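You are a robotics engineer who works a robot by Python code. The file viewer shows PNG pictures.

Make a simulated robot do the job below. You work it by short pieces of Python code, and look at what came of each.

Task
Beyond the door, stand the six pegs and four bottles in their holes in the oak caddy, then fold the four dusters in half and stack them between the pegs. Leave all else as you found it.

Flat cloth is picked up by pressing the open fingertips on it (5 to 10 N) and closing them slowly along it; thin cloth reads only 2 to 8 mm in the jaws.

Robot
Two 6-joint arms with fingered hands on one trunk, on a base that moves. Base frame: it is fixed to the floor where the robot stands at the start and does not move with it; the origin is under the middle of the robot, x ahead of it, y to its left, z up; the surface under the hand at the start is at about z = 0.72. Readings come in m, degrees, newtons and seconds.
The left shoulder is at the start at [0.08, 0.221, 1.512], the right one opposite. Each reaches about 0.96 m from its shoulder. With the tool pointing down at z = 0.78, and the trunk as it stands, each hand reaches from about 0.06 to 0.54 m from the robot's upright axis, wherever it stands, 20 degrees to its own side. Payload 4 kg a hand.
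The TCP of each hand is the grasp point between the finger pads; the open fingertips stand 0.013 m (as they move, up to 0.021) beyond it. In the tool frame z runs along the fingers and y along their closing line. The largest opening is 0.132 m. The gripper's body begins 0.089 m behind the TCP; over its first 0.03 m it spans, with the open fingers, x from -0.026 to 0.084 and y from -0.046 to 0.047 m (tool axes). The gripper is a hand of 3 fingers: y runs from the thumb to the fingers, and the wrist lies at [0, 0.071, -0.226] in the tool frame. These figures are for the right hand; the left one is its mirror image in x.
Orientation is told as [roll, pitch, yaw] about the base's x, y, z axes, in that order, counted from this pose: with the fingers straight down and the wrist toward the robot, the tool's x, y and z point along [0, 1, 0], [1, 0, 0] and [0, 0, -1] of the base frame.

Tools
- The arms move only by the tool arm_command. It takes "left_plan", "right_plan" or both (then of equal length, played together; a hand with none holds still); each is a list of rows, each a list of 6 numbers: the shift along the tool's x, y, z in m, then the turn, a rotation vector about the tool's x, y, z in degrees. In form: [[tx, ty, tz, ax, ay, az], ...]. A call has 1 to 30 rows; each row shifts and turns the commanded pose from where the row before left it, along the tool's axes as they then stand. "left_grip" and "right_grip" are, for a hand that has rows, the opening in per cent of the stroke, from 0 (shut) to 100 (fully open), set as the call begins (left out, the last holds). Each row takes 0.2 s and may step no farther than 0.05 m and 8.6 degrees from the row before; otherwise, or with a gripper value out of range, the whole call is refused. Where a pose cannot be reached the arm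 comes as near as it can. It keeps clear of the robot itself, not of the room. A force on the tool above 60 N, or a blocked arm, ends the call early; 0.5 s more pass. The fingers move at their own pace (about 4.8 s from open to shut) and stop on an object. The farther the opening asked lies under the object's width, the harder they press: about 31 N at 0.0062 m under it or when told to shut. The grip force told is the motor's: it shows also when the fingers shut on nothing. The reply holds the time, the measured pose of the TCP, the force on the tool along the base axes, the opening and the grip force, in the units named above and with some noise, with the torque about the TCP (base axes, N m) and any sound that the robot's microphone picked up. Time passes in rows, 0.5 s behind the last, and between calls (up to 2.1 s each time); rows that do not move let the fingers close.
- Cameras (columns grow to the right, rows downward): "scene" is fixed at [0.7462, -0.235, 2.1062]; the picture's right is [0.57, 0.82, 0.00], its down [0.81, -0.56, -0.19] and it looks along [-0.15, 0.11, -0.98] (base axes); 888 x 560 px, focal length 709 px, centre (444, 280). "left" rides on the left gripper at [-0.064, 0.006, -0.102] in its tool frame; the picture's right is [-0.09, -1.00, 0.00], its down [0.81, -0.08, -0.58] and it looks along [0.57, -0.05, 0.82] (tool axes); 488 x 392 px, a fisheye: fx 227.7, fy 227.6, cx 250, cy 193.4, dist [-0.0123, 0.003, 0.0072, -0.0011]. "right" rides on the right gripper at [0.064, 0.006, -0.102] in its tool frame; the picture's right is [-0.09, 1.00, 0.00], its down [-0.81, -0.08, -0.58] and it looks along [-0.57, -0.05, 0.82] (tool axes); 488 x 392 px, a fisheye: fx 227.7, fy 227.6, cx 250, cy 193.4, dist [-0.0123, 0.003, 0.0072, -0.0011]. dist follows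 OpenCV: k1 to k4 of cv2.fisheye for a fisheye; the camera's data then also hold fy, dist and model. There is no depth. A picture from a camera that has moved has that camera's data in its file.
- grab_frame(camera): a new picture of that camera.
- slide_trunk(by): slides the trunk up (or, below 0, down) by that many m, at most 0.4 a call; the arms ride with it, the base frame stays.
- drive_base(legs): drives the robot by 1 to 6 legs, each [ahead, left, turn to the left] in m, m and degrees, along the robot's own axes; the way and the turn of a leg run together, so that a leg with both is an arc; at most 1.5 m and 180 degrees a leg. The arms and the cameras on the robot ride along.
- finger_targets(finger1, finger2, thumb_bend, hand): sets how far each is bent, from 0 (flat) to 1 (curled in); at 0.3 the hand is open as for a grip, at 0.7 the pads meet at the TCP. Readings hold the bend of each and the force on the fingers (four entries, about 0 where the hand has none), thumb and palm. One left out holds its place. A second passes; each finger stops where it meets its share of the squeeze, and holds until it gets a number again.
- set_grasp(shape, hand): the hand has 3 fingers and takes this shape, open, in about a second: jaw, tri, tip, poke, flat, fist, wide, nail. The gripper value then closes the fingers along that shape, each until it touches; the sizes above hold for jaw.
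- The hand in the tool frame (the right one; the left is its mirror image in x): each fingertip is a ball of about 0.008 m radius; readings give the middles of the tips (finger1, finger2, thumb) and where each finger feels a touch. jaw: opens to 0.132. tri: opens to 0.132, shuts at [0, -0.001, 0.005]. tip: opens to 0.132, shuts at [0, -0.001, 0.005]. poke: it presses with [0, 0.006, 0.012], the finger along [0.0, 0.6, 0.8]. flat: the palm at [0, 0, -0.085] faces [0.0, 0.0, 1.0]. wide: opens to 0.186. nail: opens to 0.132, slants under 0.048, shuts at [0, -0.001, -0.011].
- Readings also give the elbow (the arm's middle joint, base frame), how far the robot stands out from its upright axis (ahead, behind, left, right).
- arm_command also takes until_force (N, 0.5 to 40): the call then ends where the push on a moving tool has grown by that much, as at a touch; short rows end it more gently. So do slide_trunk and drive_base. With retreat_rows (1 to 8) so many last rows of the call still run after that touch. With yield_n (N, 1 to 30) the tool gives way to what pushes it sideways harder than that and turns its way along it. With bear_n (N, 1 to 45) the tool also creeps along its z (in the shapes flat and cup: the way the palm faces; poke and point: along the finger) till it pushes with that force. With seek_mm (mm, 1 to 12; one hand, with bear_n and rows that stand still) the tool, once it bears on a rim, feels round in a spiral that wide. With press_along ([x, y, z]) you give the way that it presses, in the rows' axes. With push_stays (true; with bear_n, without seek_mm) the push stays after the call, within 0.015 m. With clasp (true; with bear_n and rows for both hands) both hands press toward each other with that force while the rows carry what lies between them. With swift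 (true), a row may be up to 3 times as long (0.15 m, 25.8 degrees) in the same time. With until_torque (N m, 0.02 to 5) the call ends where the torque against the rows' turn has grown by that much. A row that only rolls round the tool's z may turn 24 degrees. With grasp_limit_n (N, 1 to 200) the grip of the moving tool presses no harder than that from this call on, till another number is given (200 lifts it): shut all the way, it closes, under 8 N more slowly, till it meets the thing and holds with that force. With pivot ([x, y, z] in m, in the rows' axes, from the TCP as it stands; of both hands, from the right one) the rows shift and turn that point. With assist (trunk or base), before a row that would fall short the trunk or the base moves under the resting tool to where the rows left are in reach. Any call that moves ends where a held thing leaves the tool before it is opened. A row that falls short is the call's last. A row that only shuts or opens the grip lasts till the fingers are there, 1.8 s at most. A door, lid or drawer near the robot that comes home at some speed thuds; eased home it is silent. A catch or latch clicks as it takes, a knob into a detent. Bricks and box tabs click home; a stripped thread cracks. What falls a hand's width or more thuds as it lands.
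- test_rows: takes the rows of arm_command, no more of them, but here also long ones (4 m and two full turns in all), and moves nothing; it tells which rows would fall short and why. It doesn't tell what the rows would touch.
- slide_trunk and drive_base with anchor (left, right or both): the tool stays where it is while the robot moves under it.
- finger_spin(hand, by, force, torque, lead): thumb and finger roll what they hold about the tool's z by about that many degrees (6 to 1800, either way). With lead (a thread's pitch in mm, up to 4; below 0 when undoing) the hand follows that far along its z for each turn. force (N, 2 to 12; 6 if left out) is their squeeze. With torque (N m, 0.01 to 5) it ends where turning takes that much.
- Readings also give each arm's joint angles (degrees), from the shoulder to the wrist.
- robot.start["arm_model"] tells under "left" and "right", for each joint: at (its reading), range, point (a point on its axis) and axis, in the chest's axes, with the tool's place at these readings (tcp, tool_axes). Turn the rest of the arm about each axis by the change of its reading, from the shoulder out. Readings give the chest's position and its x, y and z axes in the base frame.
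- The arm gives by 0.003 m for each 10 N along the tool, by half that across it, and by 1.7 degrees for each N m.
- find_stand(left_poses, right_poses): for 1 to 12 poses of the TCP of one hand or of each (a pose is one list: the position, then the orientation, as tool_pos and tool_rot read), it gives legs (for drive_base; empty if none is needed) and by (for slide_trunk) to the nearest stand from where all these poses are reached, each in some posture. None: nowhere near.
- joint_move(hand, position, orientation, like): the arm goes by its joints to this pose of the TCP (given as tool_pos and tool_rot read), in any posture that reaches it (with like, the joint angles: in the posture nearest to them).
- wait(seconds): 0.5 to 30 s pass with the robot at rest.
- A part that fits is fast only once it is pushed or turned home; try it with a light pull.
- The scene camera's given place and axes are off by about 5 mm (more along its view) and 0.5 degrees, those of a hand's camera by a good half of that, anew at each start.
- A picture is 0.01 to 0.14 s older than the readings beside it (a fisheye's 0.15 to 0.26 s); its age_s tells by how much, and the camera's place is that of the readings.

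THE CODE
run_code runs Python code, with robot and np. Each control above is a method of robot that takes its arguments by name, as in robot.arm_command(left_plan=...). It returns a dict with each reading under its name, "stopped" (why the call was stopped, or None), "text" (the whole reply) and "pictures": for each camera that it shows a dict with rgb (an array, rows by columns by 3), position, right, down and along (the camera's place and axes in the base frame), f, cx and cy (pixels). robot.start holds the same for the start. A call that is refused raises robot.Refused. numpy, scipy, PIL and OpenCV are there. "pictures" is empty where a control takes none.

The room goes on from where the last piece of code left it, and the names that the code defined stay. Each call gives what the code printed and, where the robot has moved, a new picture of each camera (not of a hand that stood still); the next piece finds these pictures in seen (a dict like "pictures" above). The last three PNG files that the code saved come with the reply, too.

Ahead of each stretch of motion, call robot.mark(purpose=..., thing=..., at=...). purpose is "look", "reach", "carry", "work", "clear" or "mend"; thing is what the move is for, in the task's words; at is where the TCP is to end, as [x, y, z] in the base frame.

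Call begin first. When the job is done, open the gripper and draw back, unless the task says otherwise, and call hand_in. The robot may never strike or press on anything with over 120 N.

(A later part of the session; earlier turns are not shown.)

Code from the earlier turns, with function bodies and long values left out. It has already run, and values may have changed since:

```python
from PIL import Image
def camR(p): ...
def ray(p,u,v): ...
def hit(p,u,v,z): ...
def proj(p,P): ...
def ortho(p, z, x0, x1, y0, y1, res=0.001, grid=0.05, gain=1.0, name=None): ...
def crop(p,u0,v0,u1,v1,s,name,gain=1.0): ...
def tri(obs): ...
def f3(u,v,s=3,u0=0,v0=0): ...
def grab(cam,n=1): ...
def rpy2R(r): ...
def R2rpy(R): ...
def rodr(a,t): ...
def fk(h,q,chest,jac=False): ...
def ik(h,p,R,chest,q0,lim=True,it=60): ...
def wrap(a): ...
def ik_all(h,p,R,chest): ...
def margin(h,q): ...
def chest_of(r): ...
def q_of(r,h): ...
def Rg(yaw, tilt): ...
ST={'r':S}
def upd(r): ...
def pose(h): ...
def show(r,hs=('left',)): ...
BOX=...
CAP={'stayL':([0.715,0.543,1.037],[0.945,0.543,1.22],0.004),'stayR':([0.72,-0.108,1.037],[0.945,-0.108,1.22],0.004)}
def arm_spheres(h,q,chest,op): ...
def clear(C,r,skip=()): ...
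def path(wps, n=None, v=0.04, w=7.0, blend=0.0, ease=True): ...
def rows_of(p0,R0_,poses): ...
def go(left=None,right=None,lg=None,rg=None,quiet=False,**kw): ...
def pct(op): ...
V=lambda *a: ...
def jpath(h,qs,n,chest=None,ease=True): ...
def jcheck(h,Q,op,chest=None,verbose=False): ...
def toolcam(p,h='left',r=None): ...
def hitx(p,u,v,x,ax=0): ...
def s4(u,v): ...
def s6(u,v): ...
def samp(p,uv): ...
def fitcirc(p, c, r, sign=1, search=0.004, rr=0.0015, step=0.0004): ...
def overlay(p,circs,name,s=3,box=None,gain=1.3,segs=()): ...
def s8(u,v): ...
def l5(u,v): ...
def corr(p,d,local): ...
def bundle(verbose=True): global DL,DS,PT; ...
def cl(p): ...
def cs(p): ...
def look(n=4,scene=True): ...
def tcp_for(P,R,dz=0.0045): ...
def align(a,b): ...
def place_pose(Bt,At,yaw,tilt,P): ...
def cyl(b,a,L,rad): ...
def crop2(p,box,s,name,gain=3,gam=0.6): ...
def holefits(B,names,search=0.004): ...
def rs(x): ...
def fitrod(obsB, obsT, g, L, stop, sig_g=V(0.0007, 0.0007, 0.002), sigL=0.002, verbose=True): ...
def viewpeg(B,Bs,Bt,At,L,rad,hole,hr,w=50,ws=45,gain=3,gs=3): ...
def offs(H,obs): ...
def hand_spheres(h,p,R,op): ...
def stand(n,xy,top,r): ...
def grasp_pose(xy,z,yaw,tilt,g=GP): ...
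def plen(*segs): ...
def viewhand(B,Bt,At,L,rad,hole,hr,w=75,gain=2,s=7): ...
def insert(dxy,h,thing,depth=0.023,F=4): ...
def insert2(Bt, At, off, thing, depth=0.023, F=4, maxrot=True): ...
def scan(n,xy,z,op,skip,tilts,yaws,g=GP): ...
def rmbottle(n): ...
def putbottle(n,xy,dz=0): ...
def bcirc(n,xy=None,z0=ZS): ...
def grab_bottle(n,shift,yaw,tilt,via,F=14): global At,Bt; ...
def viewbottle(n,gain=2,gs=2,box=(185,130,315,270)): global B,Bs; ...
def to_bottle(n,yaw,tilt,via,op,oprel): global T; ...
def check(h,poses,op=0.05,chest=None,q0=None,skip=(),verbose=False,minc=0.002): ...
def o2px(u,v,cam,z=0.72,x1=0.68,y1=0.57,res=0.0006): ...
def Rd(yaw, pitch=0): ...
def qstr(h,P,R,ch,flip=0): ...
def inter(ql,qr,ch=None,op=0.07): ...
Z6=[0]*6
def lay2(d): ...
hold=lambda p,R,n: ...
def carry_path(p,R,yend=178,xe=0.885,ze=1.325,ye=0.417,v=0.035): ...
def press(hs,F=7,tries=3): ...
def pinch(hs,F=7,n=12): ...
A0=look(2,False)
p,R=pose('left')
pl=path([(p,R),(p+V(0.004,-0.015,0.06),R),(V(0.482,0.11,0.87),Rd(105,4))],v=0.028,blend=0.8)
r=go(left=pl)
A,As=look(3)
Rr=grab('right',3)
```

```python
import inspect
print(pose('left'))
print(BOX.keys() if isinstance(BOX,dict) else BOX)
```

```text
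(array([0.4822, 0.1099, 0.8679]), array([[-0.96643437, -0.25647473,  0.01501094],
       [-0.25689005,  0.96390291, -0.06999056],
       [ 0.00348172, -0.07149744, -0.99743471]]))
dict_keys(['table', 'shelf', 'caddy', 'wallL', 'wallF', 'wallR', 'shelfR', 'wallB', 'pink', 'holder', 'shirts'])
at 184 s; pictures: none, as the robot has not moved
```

```python
L,S=look(4)
Rr=grab('right',4)
crop2(S,(250,100,750,500),2,'s.png',gain=1.3,gam=0.8)
crop2(L,(0,0,488,392),2,'l.png',gain=1.5,gam=0.7)
crop2(Rr,(0,0,488,392),2,'r.png',gain=1.5,gam=0.7)
print(BOX, CAP)
```

```text
{'table': ([0.383, -0.95, 0.0], [0.95, 0.55, 0.7]), 'shelf': ([0.624, -0.112, 1.012], [0.95, 0.556, 1.043]), 'caddy': ([0.637, 0.183, 1.045], [0.942, 0.526, 1.071]), 'wallL': ([-0.4, 0.555, 0], [1.1, 0.8, 2.5]), 'wallF': ([0.95, -1, 0], [1.2, 0.6, 2.5]), 'wallR': ([-0.4, -1.2, 0], [1.1, -0.94, 2.5]), 'shelfR': ([0.607, -0.95, 1.088], [0.95, -0.121, 1.125]), 'wallB': ([-0.45, 0.3, 0], [-0.32, 0.6, 2.5]), 'pink': ([0.42, -0.9, 0.72], [0.6, -0.72, 0.9]), 'holder': ([0.65, 0.015, 1.04], [0.92, 0.078, 1.064]), 'shirts': ([0.63, -0.95, 1.12], [0.95, -0.14, 1.2])} {'stayL': ([0.72, 0.553, 1.04], [0.945, 0.553, 1.18], 0.004), 'stayR': ([0.72, -0.107, 1.048], [0.945, -0.107, 1.2], 0.004), 'hR2': ([np.float64(0.8797468204258959), np.float64(0.3256842442460712), 1.05], [np.float64(0.8797468204258959), np.float64(0.3256842442460712), 1.1338], 0.007), 'hL2': ([np.float64(0.8785), np.float64(0.5073), 1.05], [np.float64(0.8785), np.float64(0.5073), 1.1338], 0.007), 'hR1': ([np.float64(0.7893150527033882), np.float64(0.3257014450739264), 1.05], [np.float64(0.7893150527033882), np.float64(0.3257014450739264), 1.1338], 0.007), 'hL1': ([np.float64(0.7886913642165438), np.float64(0.5073767692142576), 1.05], [np.float64(0.7886913642165438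), np.float64(0.5073767692142576), 1.1338], 0.007), 'hL0': ([np.float64(0.6986753582484201), np.float64(0.5076298002096538), 1.05], [np.float64(0.6986753582484201), np.float64(0.5076298002096538), 1.1338], 0.007), 'hR0': ([np.float64(0.6991606488889853), np.float64(0.3259094505767647), 1.05], [np.float64(0.6991606488889853), np.float64(0.3259094505767647), 1.1338], 0.007), 'stayR2': ([0.713, -0.131, 1.123], [0.945, -0.131, 1.29], 0.004), 'blue': ([np.float64(0.9018242819077709), np.float64(0.24227126721306083), 1.05], [np.float64(0.9018242819077709), np.float64(0.24227126721306083), 1.1326], 0.0223), 'bluecap': ([np.float64(0.9018242819077709), np.float64(0.24227126721306083), 1.1], [np.float64(0.9018242819077709), np.float64(0.24227126721306083), np.float64(1.1593417080571213)], 0.0115), 'white': ([np.float64(0.8253431228166912), np.float64(0.24254596864233843), 1.05], [np.float64(0.8253431228166912), np.float64(0.24254596864233843), 1.1236000000000002], 0.0183), 'whitecap': ([np.float64(0.8253431228166912), np.float64(0.24254596864233843), 1.1], [np.float64(0.8253431228166912), np.float64(0.24254596864233843), np.float64(1.149739868172178)], 0.0115), 'red': ([np.float64(0.7552474846527146), np.float64(0.24267995742175746), 1.05], [np.float64(0.7552474846527146), np.float64(0.24267995742175746), 1.1206], 0.0148), 'redcap': ([np.float64(0.7552474846527146), np.float64(0.24267995742175746), 1.1], [np.float64(0.7552474846527146), np.float64(0.24267995742175746), np.float64(1.1466449698591086)], 0.0115), 'yellow': ([np.float64(0.6910233281071303), np.float64(0.24274084275930705), 1.05], [np.float64(0.6910233281071303), np.float64(0.24274084275930705), 1.1146], 0.0116), 'yellowcap': ([np.float64(0.6910233281071303), np.float64(0.24274084275930705), 1.1], [np.float64(0.6910233281071303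), np.float64(0.24274084275930705), np.float64(1.139986906250213)], 0.0115)}
at 185 s; pictures: s.png, l.png, r.png
```

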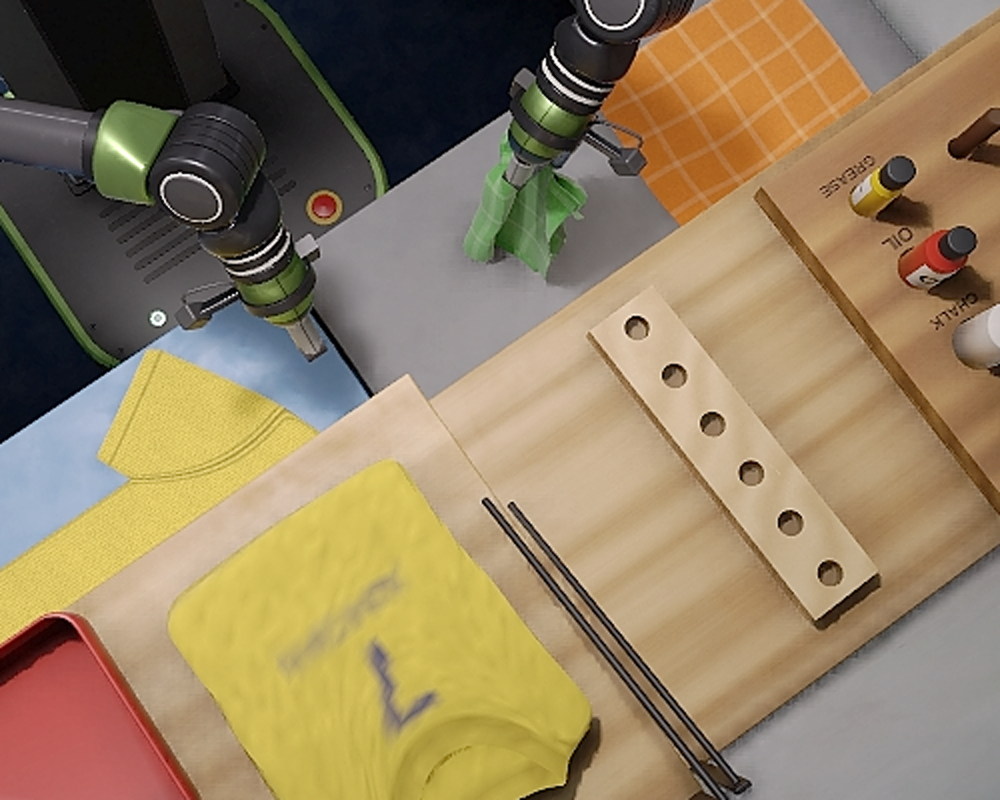

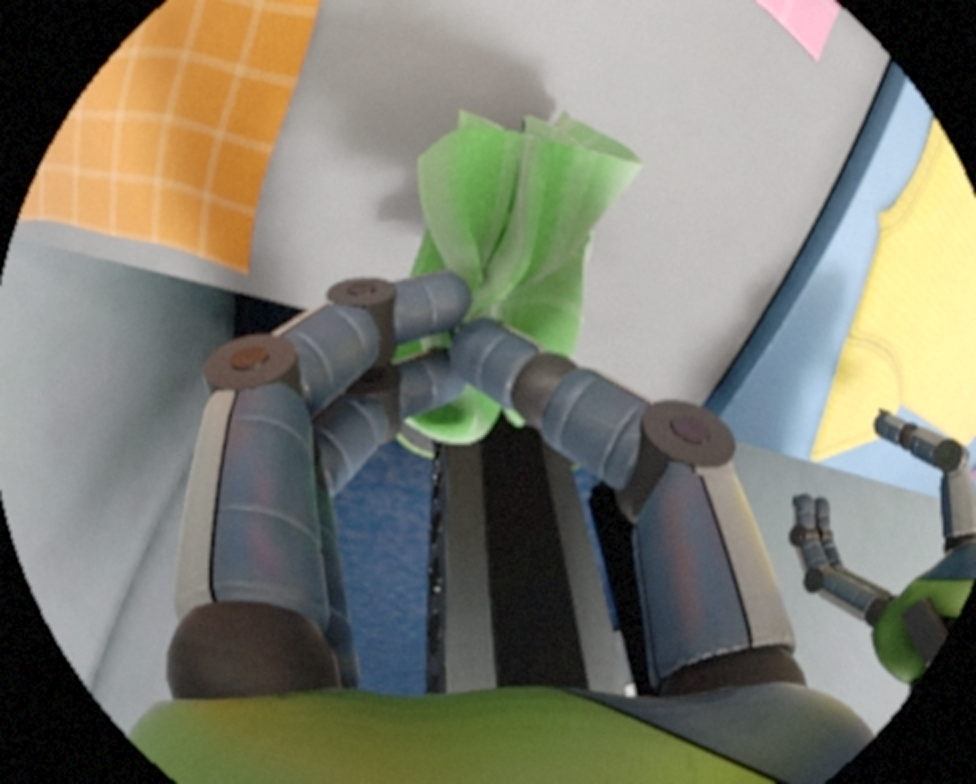

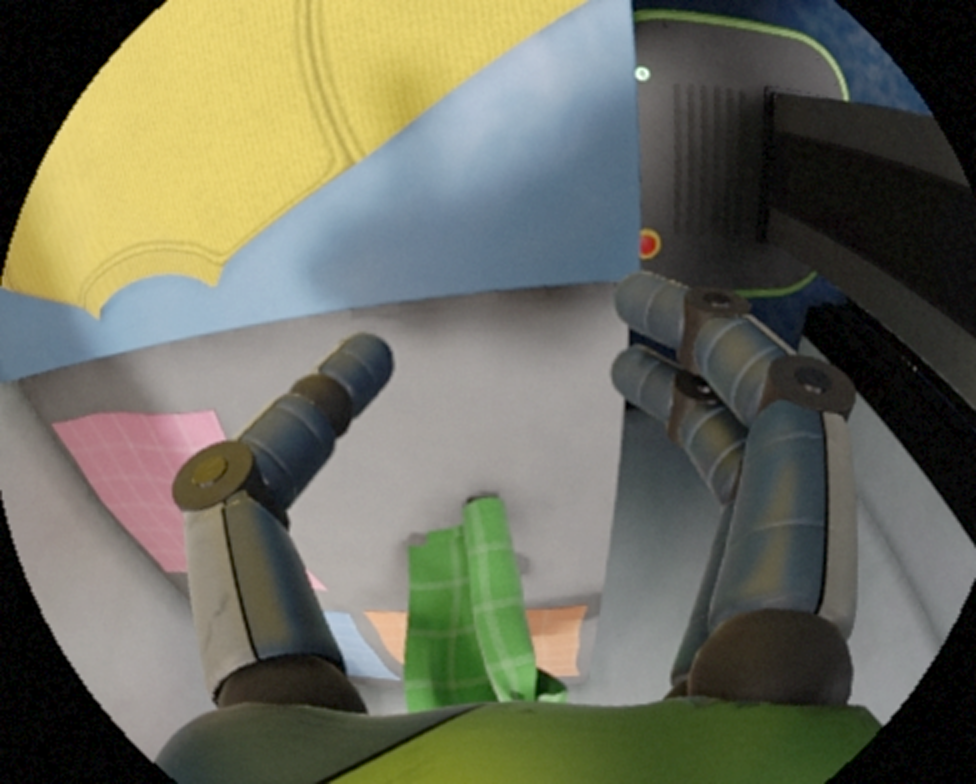

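```python
p,R=pose('left')
def carry_path2(p,R,yend=178,xe=0.885,ze=1.29,ye=0.417,v=0.04,pe=40):
    wp=[(p,R),(V(0.49,p[1]+0.015,0.92),Rd(120,8)),(V(0.515,0.5*(p[1]+ye)+0.015,1.08),Rd(160,30)),(V(0.54,ye-0.02,1.24),Rd(yend-4,50)),(V(0.61,ye,ze+0.02),Rd(yend,50)),(V(xe,ye,ze),Rd(yend,pe))]
    return path(wp,v=v,w=7,blend=1.2)
P=carry_path2(p,R)
qs=check('left',P,0.01,verbose=True)
```

```text
0 [0.484 0.113 0.879] [  19.  -11.  116.   46. -101.  101.] 0.0 0.067 ('shelf', 30)
1 [0.487 0.121 0.902] [  21.  -11.  119.   47. -100.  106.] 0.0 0.065 ('shelf', 30)
2 [0.491 0.133 0.925] [ 24. -11. 123.  49. -99. 110.] 0.0 0.069 ('shelf', 30)
3 [0.494 0.152 0.948] [ 29. -11. 125.  51. -98. 114.] 0.0 0.076 ('shelf', 30)
4 [0.498 0.175 0.972] [ 34. -10. 128.  54. -98. 117.] 0.0 0.087 ('shelf', 30)
5 [0.502 0.198 0.996] [ 39.  -9. 130.  57. -97. 120.] 0.0 0.09 ('shelf', 19)
6 [0.506 0.221 1.02 ] [ 43.  -7. 131.  59. -96. 123.] 0.0 0.092 ('shelf', 20)
7 [0.509 0.243 1.043] [ 47.  -6. 132.  61. -94. 127.] 0.0 0.093 ('shelf', 21)
8 [0.513 0.266 1.068] [ 50.  -4. 133.  63. -92. 131.] 0.0 0.094 ('shelf', 23)
9 [0.517 0.289 1.095] [ 53.  -1. 134.  65. -90. 135.] 0.0 0.101 ('shelf', 23)
10 [0.522 0.312 1.125] [ 56.   2. 134.  67. -88. 138.] 0.0 0.109 ('caddy', 23)
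11 [0.527 0.335 1.156] [ 59.   5. 134.  69. -86. 141.] 0.0 0.12 ('wallL', 30)
12 [0.532 0.357 1.186] [ 61.   9. 133.  71. -84. 143.] 0.0 0.099 ('wallL', 30)
13 [0.538 0.379 1.217] [ 62.  12. 132.  72. -81. 146.] 0.0 0.08 ('wallL', 30)
14 [0.552 0.396 1.246] [ 62.  17. 131.  70. -79. 149.] 0.0 0.065 ('wallL', 30)
15 [0.574 0.407 1.274] [ 59.  21. 129.  66. -77. 153.] 0.0 0.056 ('wallL', 30)
16 [0.603 0.413 1.295] [ 56.  26. 126.  61. -76. 156.] 0.0 0.052 ('wallL', 30)
17 [0.636 0.416 1.305] [ 52.  30. 122.  57. -75. 157.] 0.0 0.05 ('wallL', 30)
18 [0.673 0.417 1.305] [ 48.  33. 117.  52. -73. 157.] 0.0 0.049 ('wallL', 30)
19 [0.712 0.417 1.303] [ 44.  36. 112.  49. -71. 156.] 0.0 0.049 ('wallL', 30)
20 [0.75  0.417 1.3  ] [ 41.  39. 105.  46. -69. 155.] 0.0 0.049 ('wallL', 30)
21 [0.789 0.417 1.297] [ 38.  43.  98.  44. -67. 154.] 0.0 0.049 ('wallL', 30)
22 [0.827 0.417 1.294] [ 35.  47.  90.  42. -64. 152.] 0.0 0.049 ('wallL', 30)
23 [0.866 0.417 1.291] [ 33.  51.  81.  40. -60. 151.] 0.0 0.049 ('wallL', 30)
24 [0.885 0.417 1.29 ] [ 32.  54.  75.  40. -58. 150.] 0.0 0.044 ('wallF', 23)
left: n=25 ik_err=0.0000 jmargin=13 maxjstep=9 clear=(0.044, 'wallF', 23, 24) qend=[ 32.  54.  75.  40. -58. 150.]
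at 185 s; pictures: none, as the robot has not moved
```

```python
robot.mark(purpose='carry',thing='folded green duster',at=[0.72,0.417,1.09])
r=go(left=P)
L,S=look(4)
crop2(S,(520,20,888,400),2.5,'s.png',gain=1.3,gam=0.8)
crop2(L,(0,0,488,392),2,'l.png',gain=1.5,gam=0.7)
```

```text
t=191.0 stop=None
 left: p=[0.8832, 0.4183, 1.2906] rot=[0.0, 40.3, 178.1] F=[2.2, 1.3, -0.8] open=0.007 gf=25.3 q=[32.0, 53.0, 77.0, 40.0, -59.0, 150.0]
at 191 s; pictures: scene, left, s.png, l.png
```

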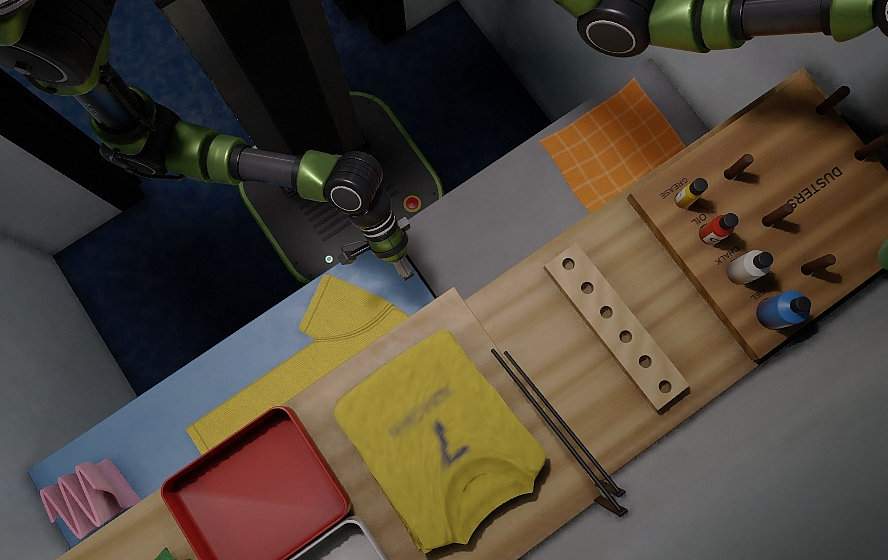

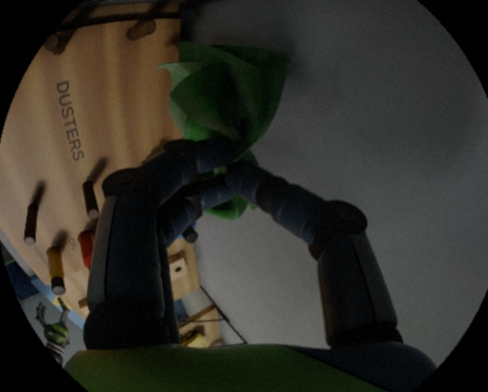

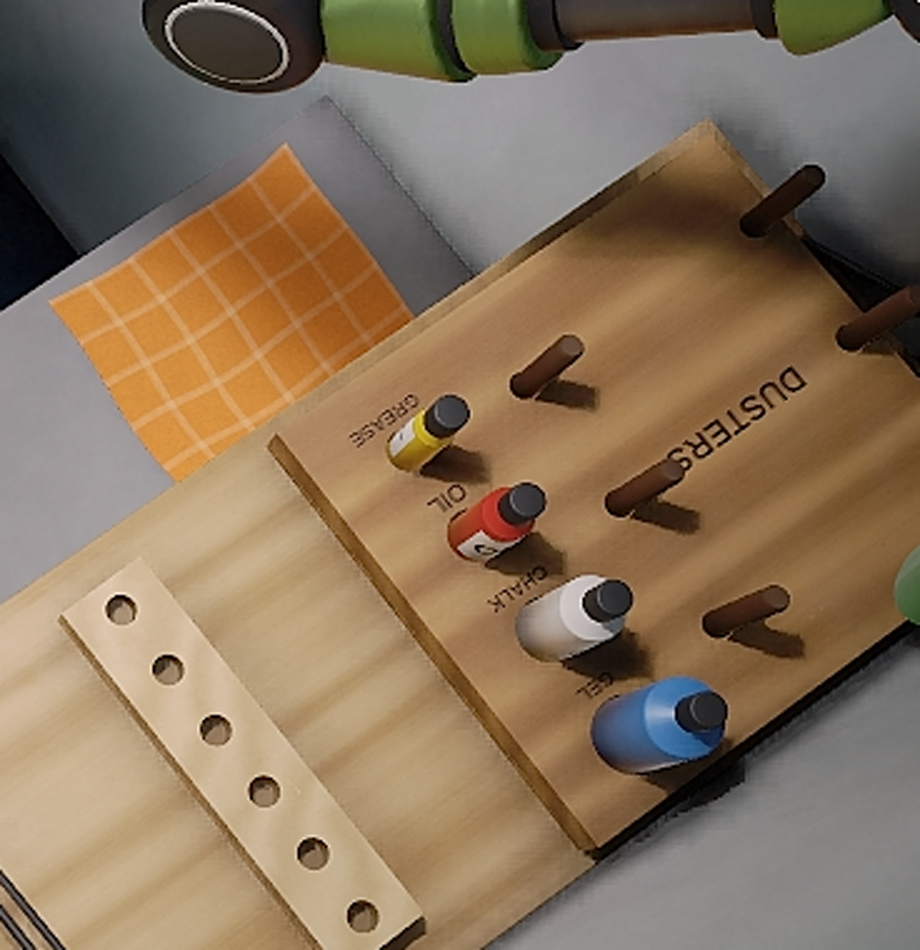

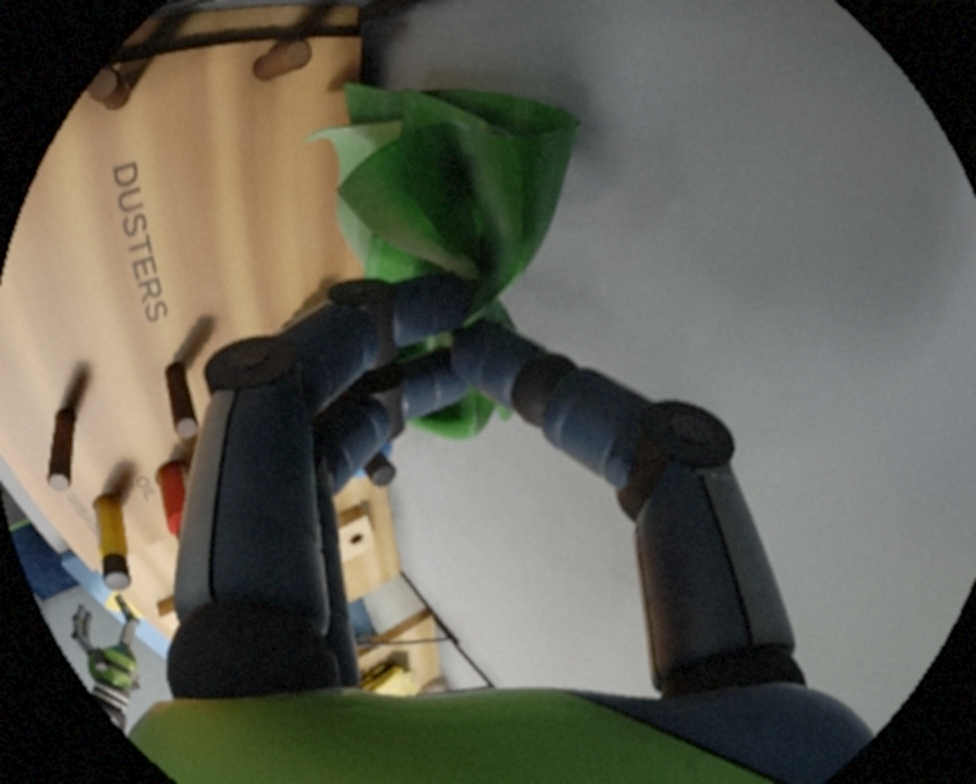

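```python
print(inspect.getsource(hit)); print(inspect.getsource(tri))
p,R=pose('left')
for nm,uv in dict(c1=(346/2,85/2),c2=(578/2,124/2),c3=(308/2,138/2),c4=(338/2,192/2),c5=(402/2,92/2),tube=(460/2,437/2),t2=(508/2,417/2)).items():
    out=[]
    for z in (1.09,1.12,1.15,1.2,1.25):
        out.append(f3(hit(L,*uv,z)) if hit.__code__.co_argcount==4 else f3(hit(L,uv,z)))
    print(nm,out)
for uv in [(878,252),(886,240),(886,268)]:
    print(uv,[f3(hit(S,*uv,z)) if hit.__code__.co_argcount==4 else f3(hit(S,uv,z)) for z in (1.09,1.12,1.15,1.2,1.25)])
crop2(L,(130,20,330,240),4,'l.png',gain=2.2,gam=0.7)
```

```text
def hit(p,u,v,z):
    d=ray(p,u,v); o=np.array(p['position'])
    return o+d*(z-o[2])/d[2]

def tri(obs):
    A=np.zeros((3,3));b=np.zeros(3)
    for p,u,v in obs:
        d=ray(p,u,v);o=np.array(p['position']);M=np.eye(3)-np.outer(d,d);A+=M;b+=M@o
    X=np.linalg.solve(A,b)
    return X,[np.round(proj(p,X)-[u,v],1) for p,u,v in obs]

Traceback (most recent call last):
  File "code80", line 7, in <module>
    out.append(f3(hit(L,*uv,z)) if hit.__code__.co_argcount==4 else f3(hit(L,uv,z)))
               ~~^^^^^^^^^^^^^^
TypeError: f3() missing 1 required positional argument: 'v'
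at 191 s; pictures: none, as the robot has not moved
```

```python
for nm,uv in dict(c1=(346/2,85/2),c2=(578/2,124/2),c3=(308/2,138/2),c4=(338/2,192/2),c5=(402/2,92/2),tube=(460/2,437/2),t2=(508/2,417/2)).items():
    print(nm,[hit(L,*uv,z).round(3).tolist() for z in (1.09,1.12,1.15,1.2,1.25)])
for uv in [(878,252),(886,240),(886,268)]:
    print(uv,[hit(S,*uv,z).round(3).tolist() for z in (1.09,1.12,1.15,1.2,1.25)])
crop2(L,(130,20,330,240),4,'l.png',gain=2.2,gam=0.7)
print(L['position'])
```

```text
c1 [[0.923, 0.492, 1.09], [0.911, 0.491, 1.12], [0.899, 0.49, 1.15], [0.879, 0.488, 1.2], [0.858, 0.486, 1.25]]
c2 [[1.136, 0.467, 1.09], [1.101, 0.468, 1.12], [1.065, 0.47, 1.15], [1.006, 0.473, 1.2], [0.947, 0.476, 1.25]]
c3 [[0.899, 0.461, 1.09], [0.889, 0.463, 1.12], [0.88, 0.465, 1.15], [0.864, 0.469, 1.2], [0.848, 0.473, 1.25]]
c4 [[0.917, 0.423, 1.09], [0.905, 0.43, 1.12], [0.894, 0.436, 1.15], [0.875, 0.447, 1.2], [0.855, 0.458, 1.25]]
c5 [[0.962, 0.486, 1.09], [0.946, 0.486, 1.12], [0.929, 0.485, 1.15], [0.902, 0.484, 1.2], [0.874, 0.484, 1.25]]
tube [[1.02, 0.164, 1.09], [0.997, 0.199, 1.12], [0.974, 0.234, 1.15], [0.936, 0.292, 1.2], [0.898, 0.35, 1.25]]
t2 [[1.086, 0.159, 1.09], [1.056, 0.194, 1.12], [1.026, 0.23, 1.15], [0.976, 0.289, 1.2], [0.926, 0.348, 1.25]]
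(878, 252) [[0.918, 0.418, 1.09], [0.913, 0.399, 1.12], [0.907, 0.379, 1.15], [0.899, 0.347, 1.2], [0.89, 0.315, 1.25]]
(886, 240) [[0.911, 0.44, 1.09], [0.906, 0.42, 1.12], [0.901, 0.4, 1.15], [0.893, 0.366, 1.2], [0.885, 0.333, 1.25]]
(886, 268) [[0.942, 0.412, 1.09], [0.936, 0.393, 1.12], [0.931, 0.373, 1.15], [0.921, 0.342, 1.2], [0.911, 0.31, 1.25]]
[0.8117636  0.48198693 1.36367227]
at 191 s; pictures: l.png
```

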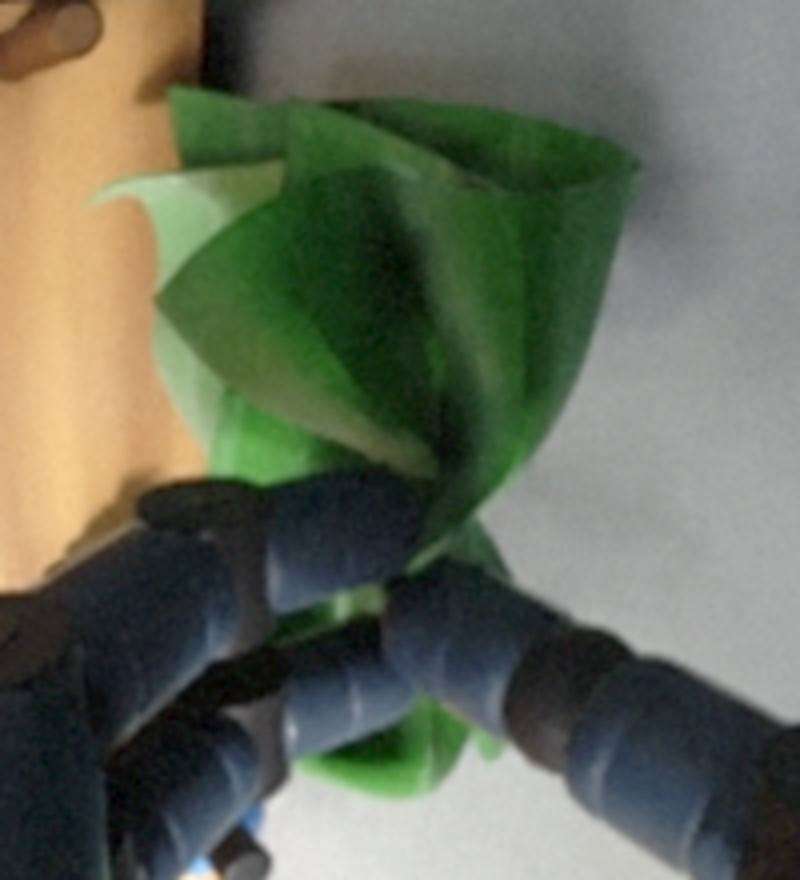

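```python
p,R=pose('left')
wp=[(p,R),(V(0.862,0.405,1.268),Rd(178,36)),(V(0.80,0.407,1.21),Rd(178,24)),(V(0.722,0.413,1.135),Rd(177,10))]
P=path(wp,v=0.022,w=5,blend=1.0)
qs=check('left',P,0.01,verbose=True)
r=go(left=P)
L,S=look(4)
crop2(S,(620,20,888,330),3,'s.png',gain=1.3,gam=0.8)
crop2(L,(0,0,488,392),2,'l.png',gain=1.8,gam=0.7)
```

```text
0 [0.877 0.414 1.284] [ 32.  52.  78.  39. -60. 151.] 0.0 0.052 ('wallF', 23)
1 [0.863 0.408 1.27 ] [ 32.  51.  81.  37. -63. 152.] 0.0 0.059 ('wallL', 30)
2 [0.849 0.406 1.256] [ 32.  49.  83.  35. -66. 153.] 0.0 0.061 ('wallL', 30)
3 [0.834 0.406 1.242] [ 32.  48.  84.  34. -69. 154.] 0.0 0.061 ('wallL', 30)
4 [0.819 0.406 1.228] [ 33.  47.  86.  33. -72. 154.] 0.0 0.061 ('wallL', 30)
5 [0.804 0.407 1.213] [ 33.  46.  87.  32. -75. 154.] 0.0 0.06 ('wallL', 30)
6 [0.789 0.408 1.199] [ 33.  44.  88.  31. -78. 154.] 0.0 0.059 ('wallL', 30)
7 [0.774 0.409 1.185] [ 34.  43.  89.  31. -80. 154.] 0.0 0.058 ('wallL', 30)
8 [0.759 0.41  1.171] [ 34.  42.  90.  30. -82. 153.] 0.0 0.057 ('wallL', 30)
9 [0.744 0.411 1.156] [ 35.  41.  91.  29. -85. 153.] 0.0 0.056 ('wallL', 30)
10 [0.729 0.412 1.142] [ 35.  39.  92.  29. -87. 152.] 0.0 0.055 ('wallL', 30)
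11 [0.722 0.413 1.135] [ 35.  39.  92.  28. -88. 152.] 0.0001 0.049 ('caddy', 15)
left: n=12 ik_err=0.0001 jmargin=18 maxjstep=3 clear=(0.049, 'caddy', 15, 11) qend=[ 35.  39.  92.  28. -88. 152.]
t=196.0 stop=None
 left: p=[0.7216, 0.4128, 1.1359] rot=[-0.1, 9.7, 177.1] F=[2.5, 2.4, 0.0] open=0.007 gf=24.8 q=[36.0, 39.0, 92.0, 28.0, -88.0, 152.0]
at 196 s; pictures: scene, left, s.png, l.png
```

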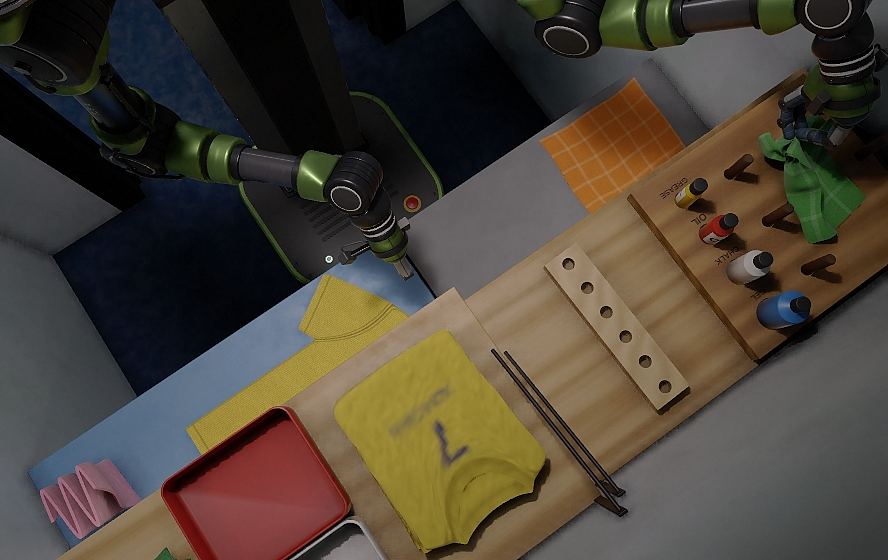

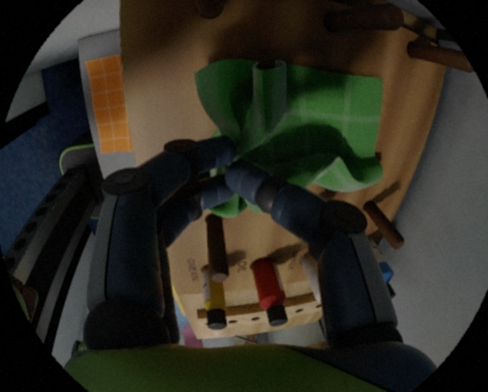

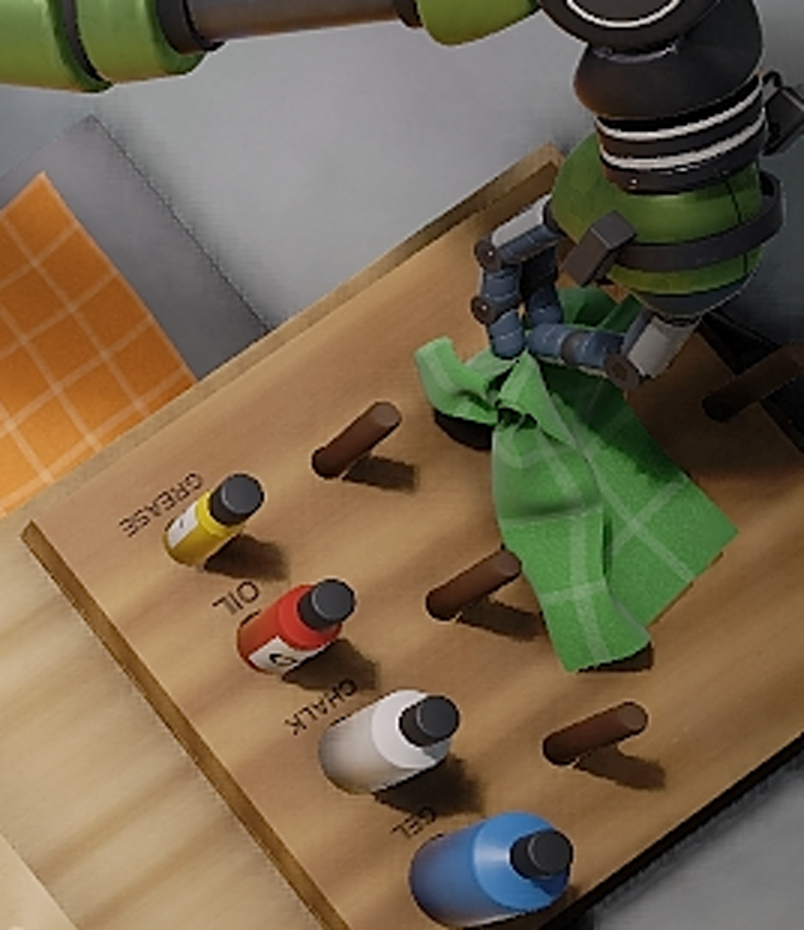

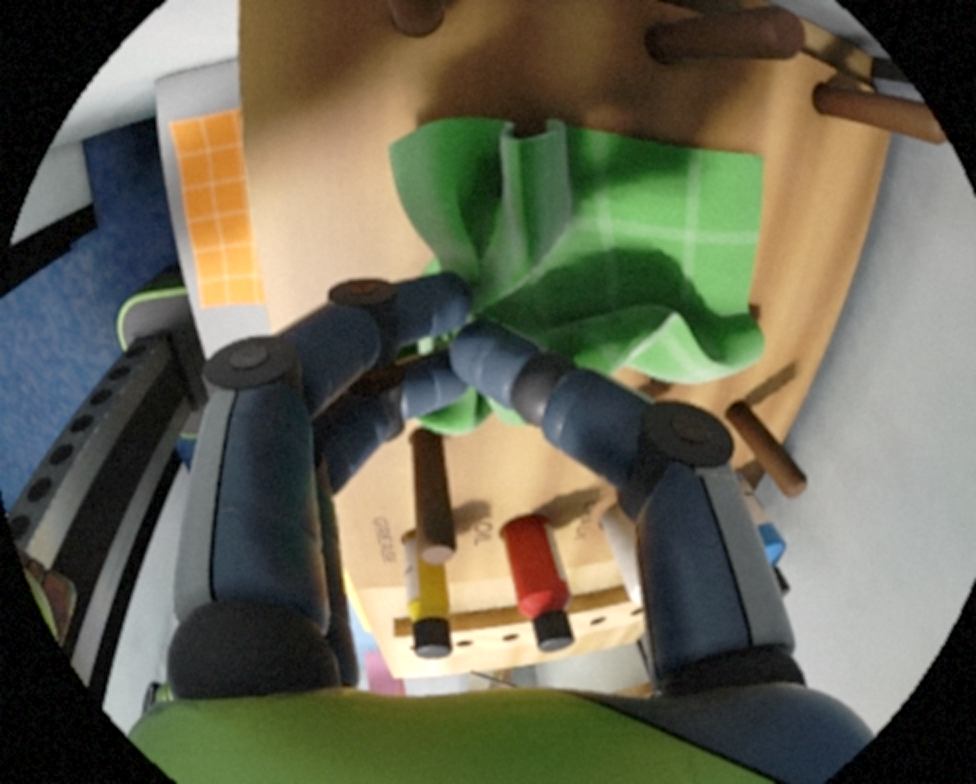

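```python
a=ortho(S,1.075,0.62,0.96,0.28,0.56,res=0.0005,gain=1.4)
b=ortho(L,1.075,0.62,0.96,0.28,0.56,res=0.0005,gain=1.8)
Image.fromarray(np.hstack([a,b])).save('o.png')
crop2(S,(740,110,888,260),6,'s.png',gain=1.6,gam=0.8)
```

```text
at 196 s; pictures: o.png, s.png
```

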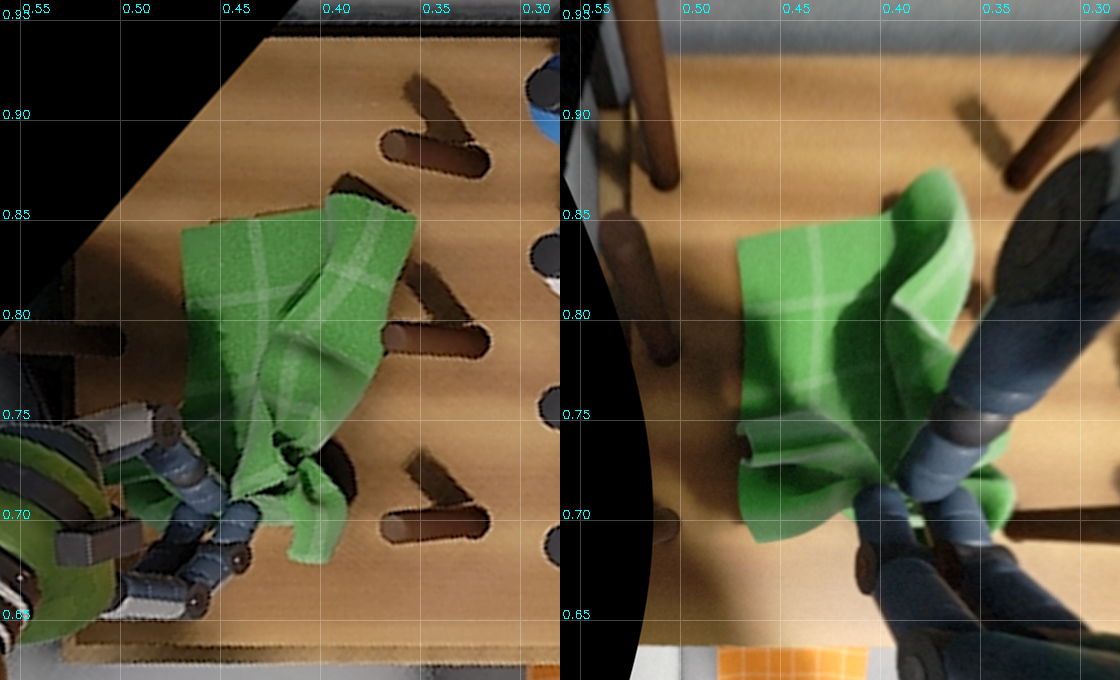

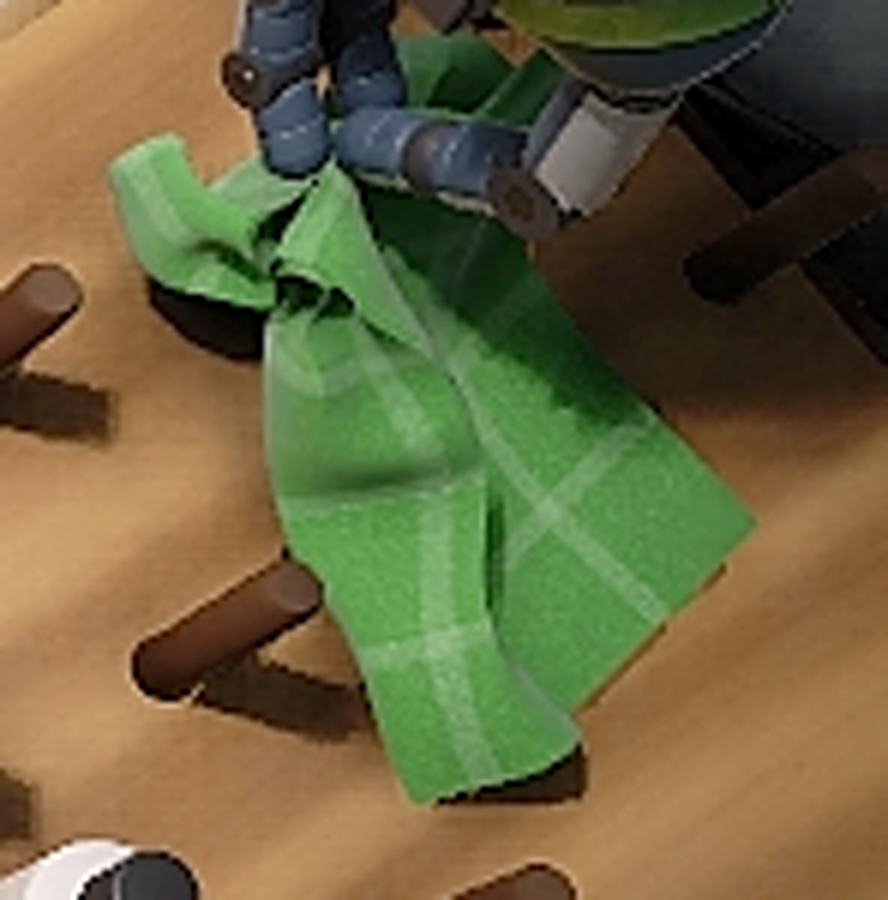

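```python
robot.mark(purpose='mend',thing='folded green duster',at=[0.78,0.417,1.12])
p,R=pose('left')
wp=[(p,R),(V(0.80,0.413,1.215),Rd(178,24)),(V(0.875,0.412,1.272),Rd(178,34)),(V(0.900,0.411,1.272),Rd(178,36))]
P1=path(wp,v=0.03,w=6,blend=0.8)
wp=[P1[-1],(V(0.893,0.410,1.240),Rd(178,34)),(V(0.862,0.411,1.208),Rd(178,28)),(V(0.824,0.413,1.175),Rd(178,20)),(V(0.783,0.416,1.125),Rd(177,8))]
P2=path(wp,v=0.02,w=5,blend=1.0)
P=P1+P2
qs=check('left',P,0.01)
r=go(left=P)
L,S=look(4)
a=ortho(S,1.075,0.62,0.96,0.28,0.56,res=0.0005,gain=1.4)
b=ortho(L,1.075,0.62,0.96,0.28,0.56,res=0.0005,gain=1.8)
Image.fromarray(np.hstack([a,b])).save('o.png')
crop2(S,(740,130,888,300),5,'s.png',gain=1.6,gam=0.8)
crop2(L,(0,0,488,392),2,'l.png',gain=1.8,gam=0.7)
```

```text
left: n=20 ik_err=0.0001 jmargin=18 maxjstep=5 clear=(0.028, 'wallF', 21, 8) qend=[ 32.  46.  76.  25. -81. 151.]
t=200.6 stop=None
 left: p=[0.7832, 0.4162, 1.1248] rot=[0.1, 7.9, 176.8] F=[1.1, 1.7, -0.2] open=0.0055 gf=24.6 q=[32.0, 46.0, 76.0, 26.0, -81.0, 150.0]
at 201 s; pictures: scene, left, o.png, s.png, l.png
```

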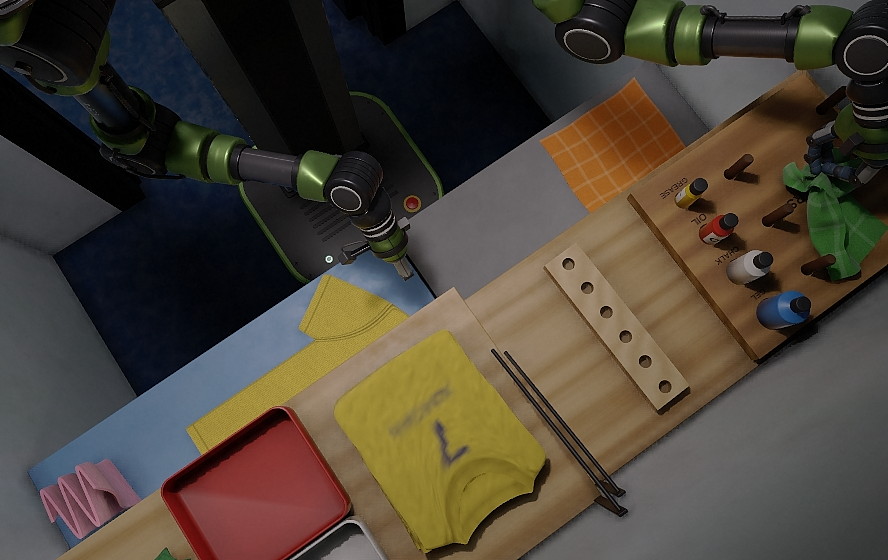

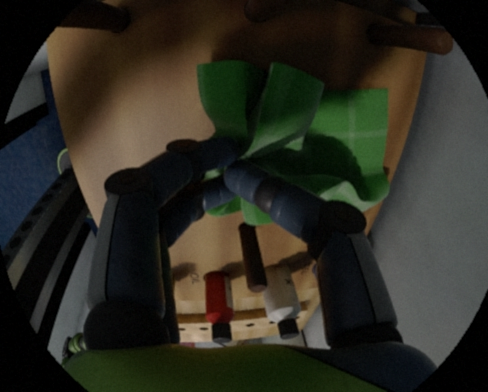

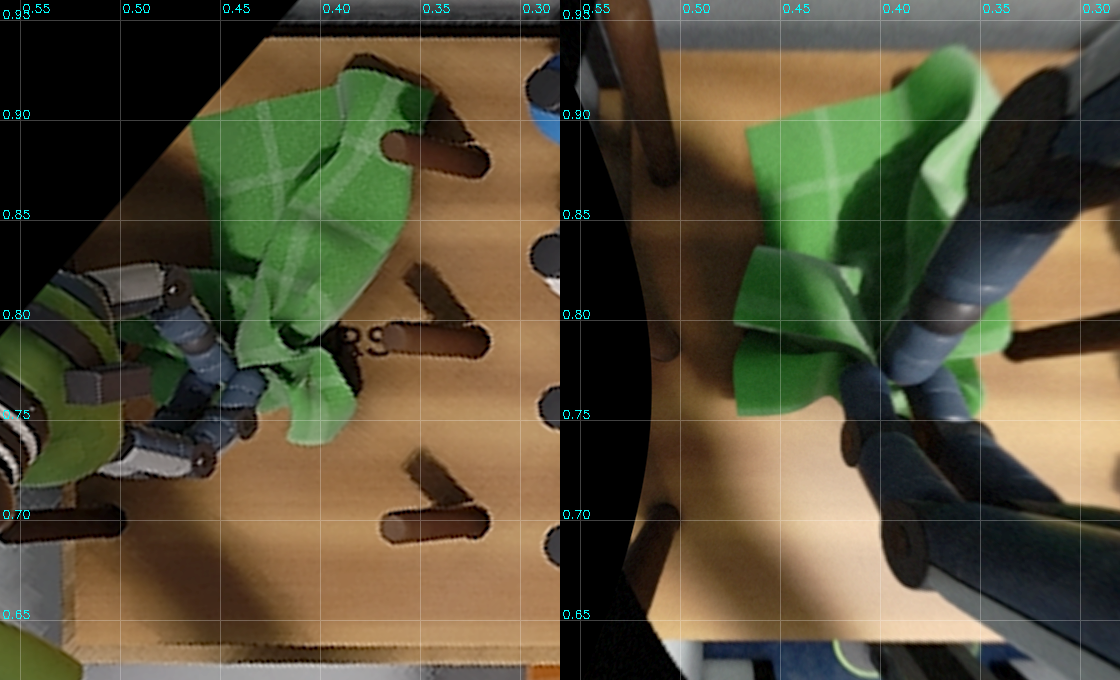

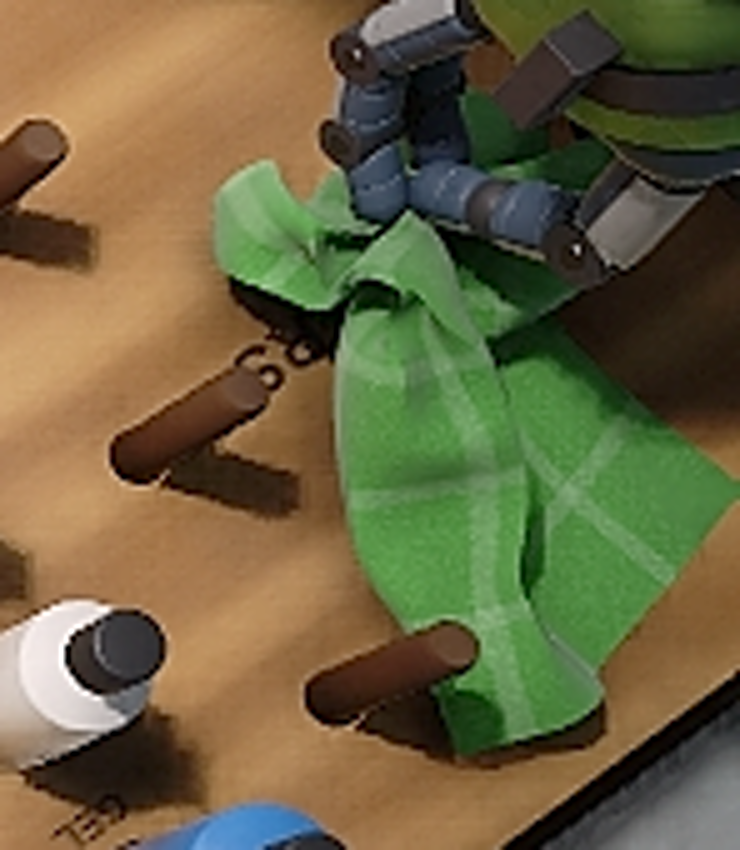

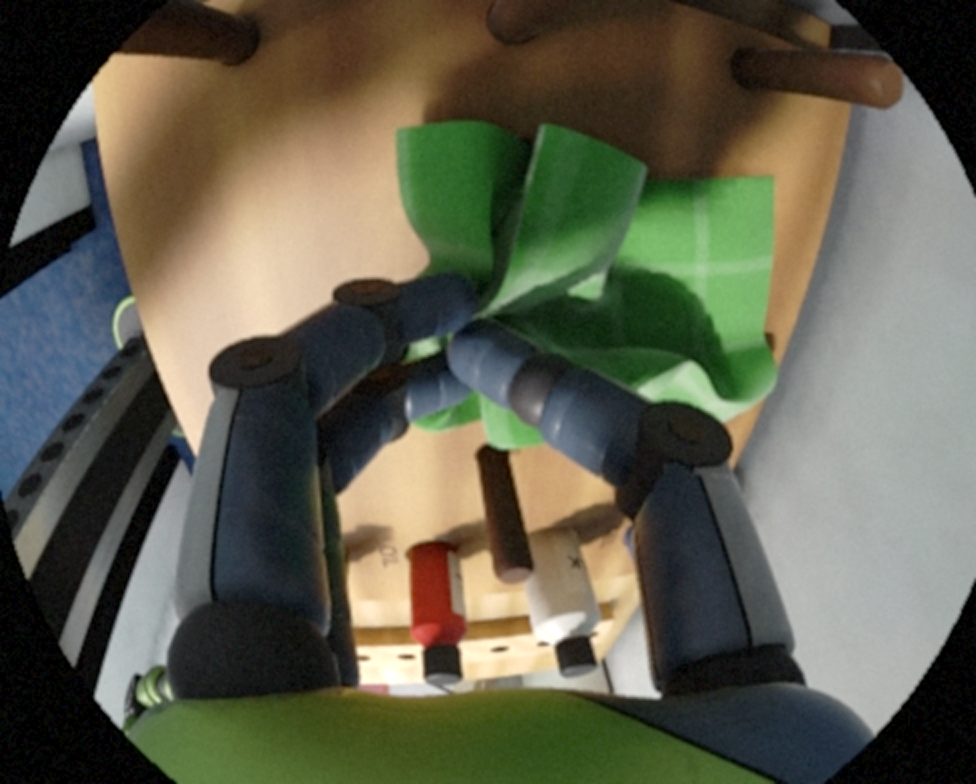

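```python
robot.mark(purpose='carry',thing='folded green duster',at=[0.712,0.417,1.088])
p,R=pose('left')
print(ST['r']['left_fingertips'])
P=path([(p,R),(V(0.762,0.418,1.103),Rd(177,2)),(V(0.750,0.419,1.091),Rd(177,0))],v=0.014,w=4,blend=0.6)
check('left',P,0.01,skip=['caddy'])
r=go(left=P)
print(r['left_fingertips'])
L=look(3,False)
crop2(L,(0,0,488,392),2,'l.png',gain=1.8,gam=0.7)
```

```text
[[-0.0119, 0.0167, 0.0028], [0.0127, 0.0157, 0.0047], [0.0001, 0.008, -0.0007]]
left: n=5 ik_err=0.0001 jmargin=21 maxjstep=1 clear=(0.035, 'shelf', 15, 4) qend=[ 32.  45.  75.  22. -85. 150.]
t=202.2 stop=None
 left: p=[0.7499, 0.4189, 1.0915] rot=[-0.1, 0.1, 177.2] F=[1.3, 1.8, 0.5] open=0.0051 gf=25.3 q=[32.0, 44.0, 76.0, 22.0, -86.0, 150.0]
[[-0.0119, 0.0167, 0.0028], [0.0127, 0.0157, 0.0047], [0.0001, 0.008, -0.0007]]
at 202 s; pictures: scene, left, l.png
```

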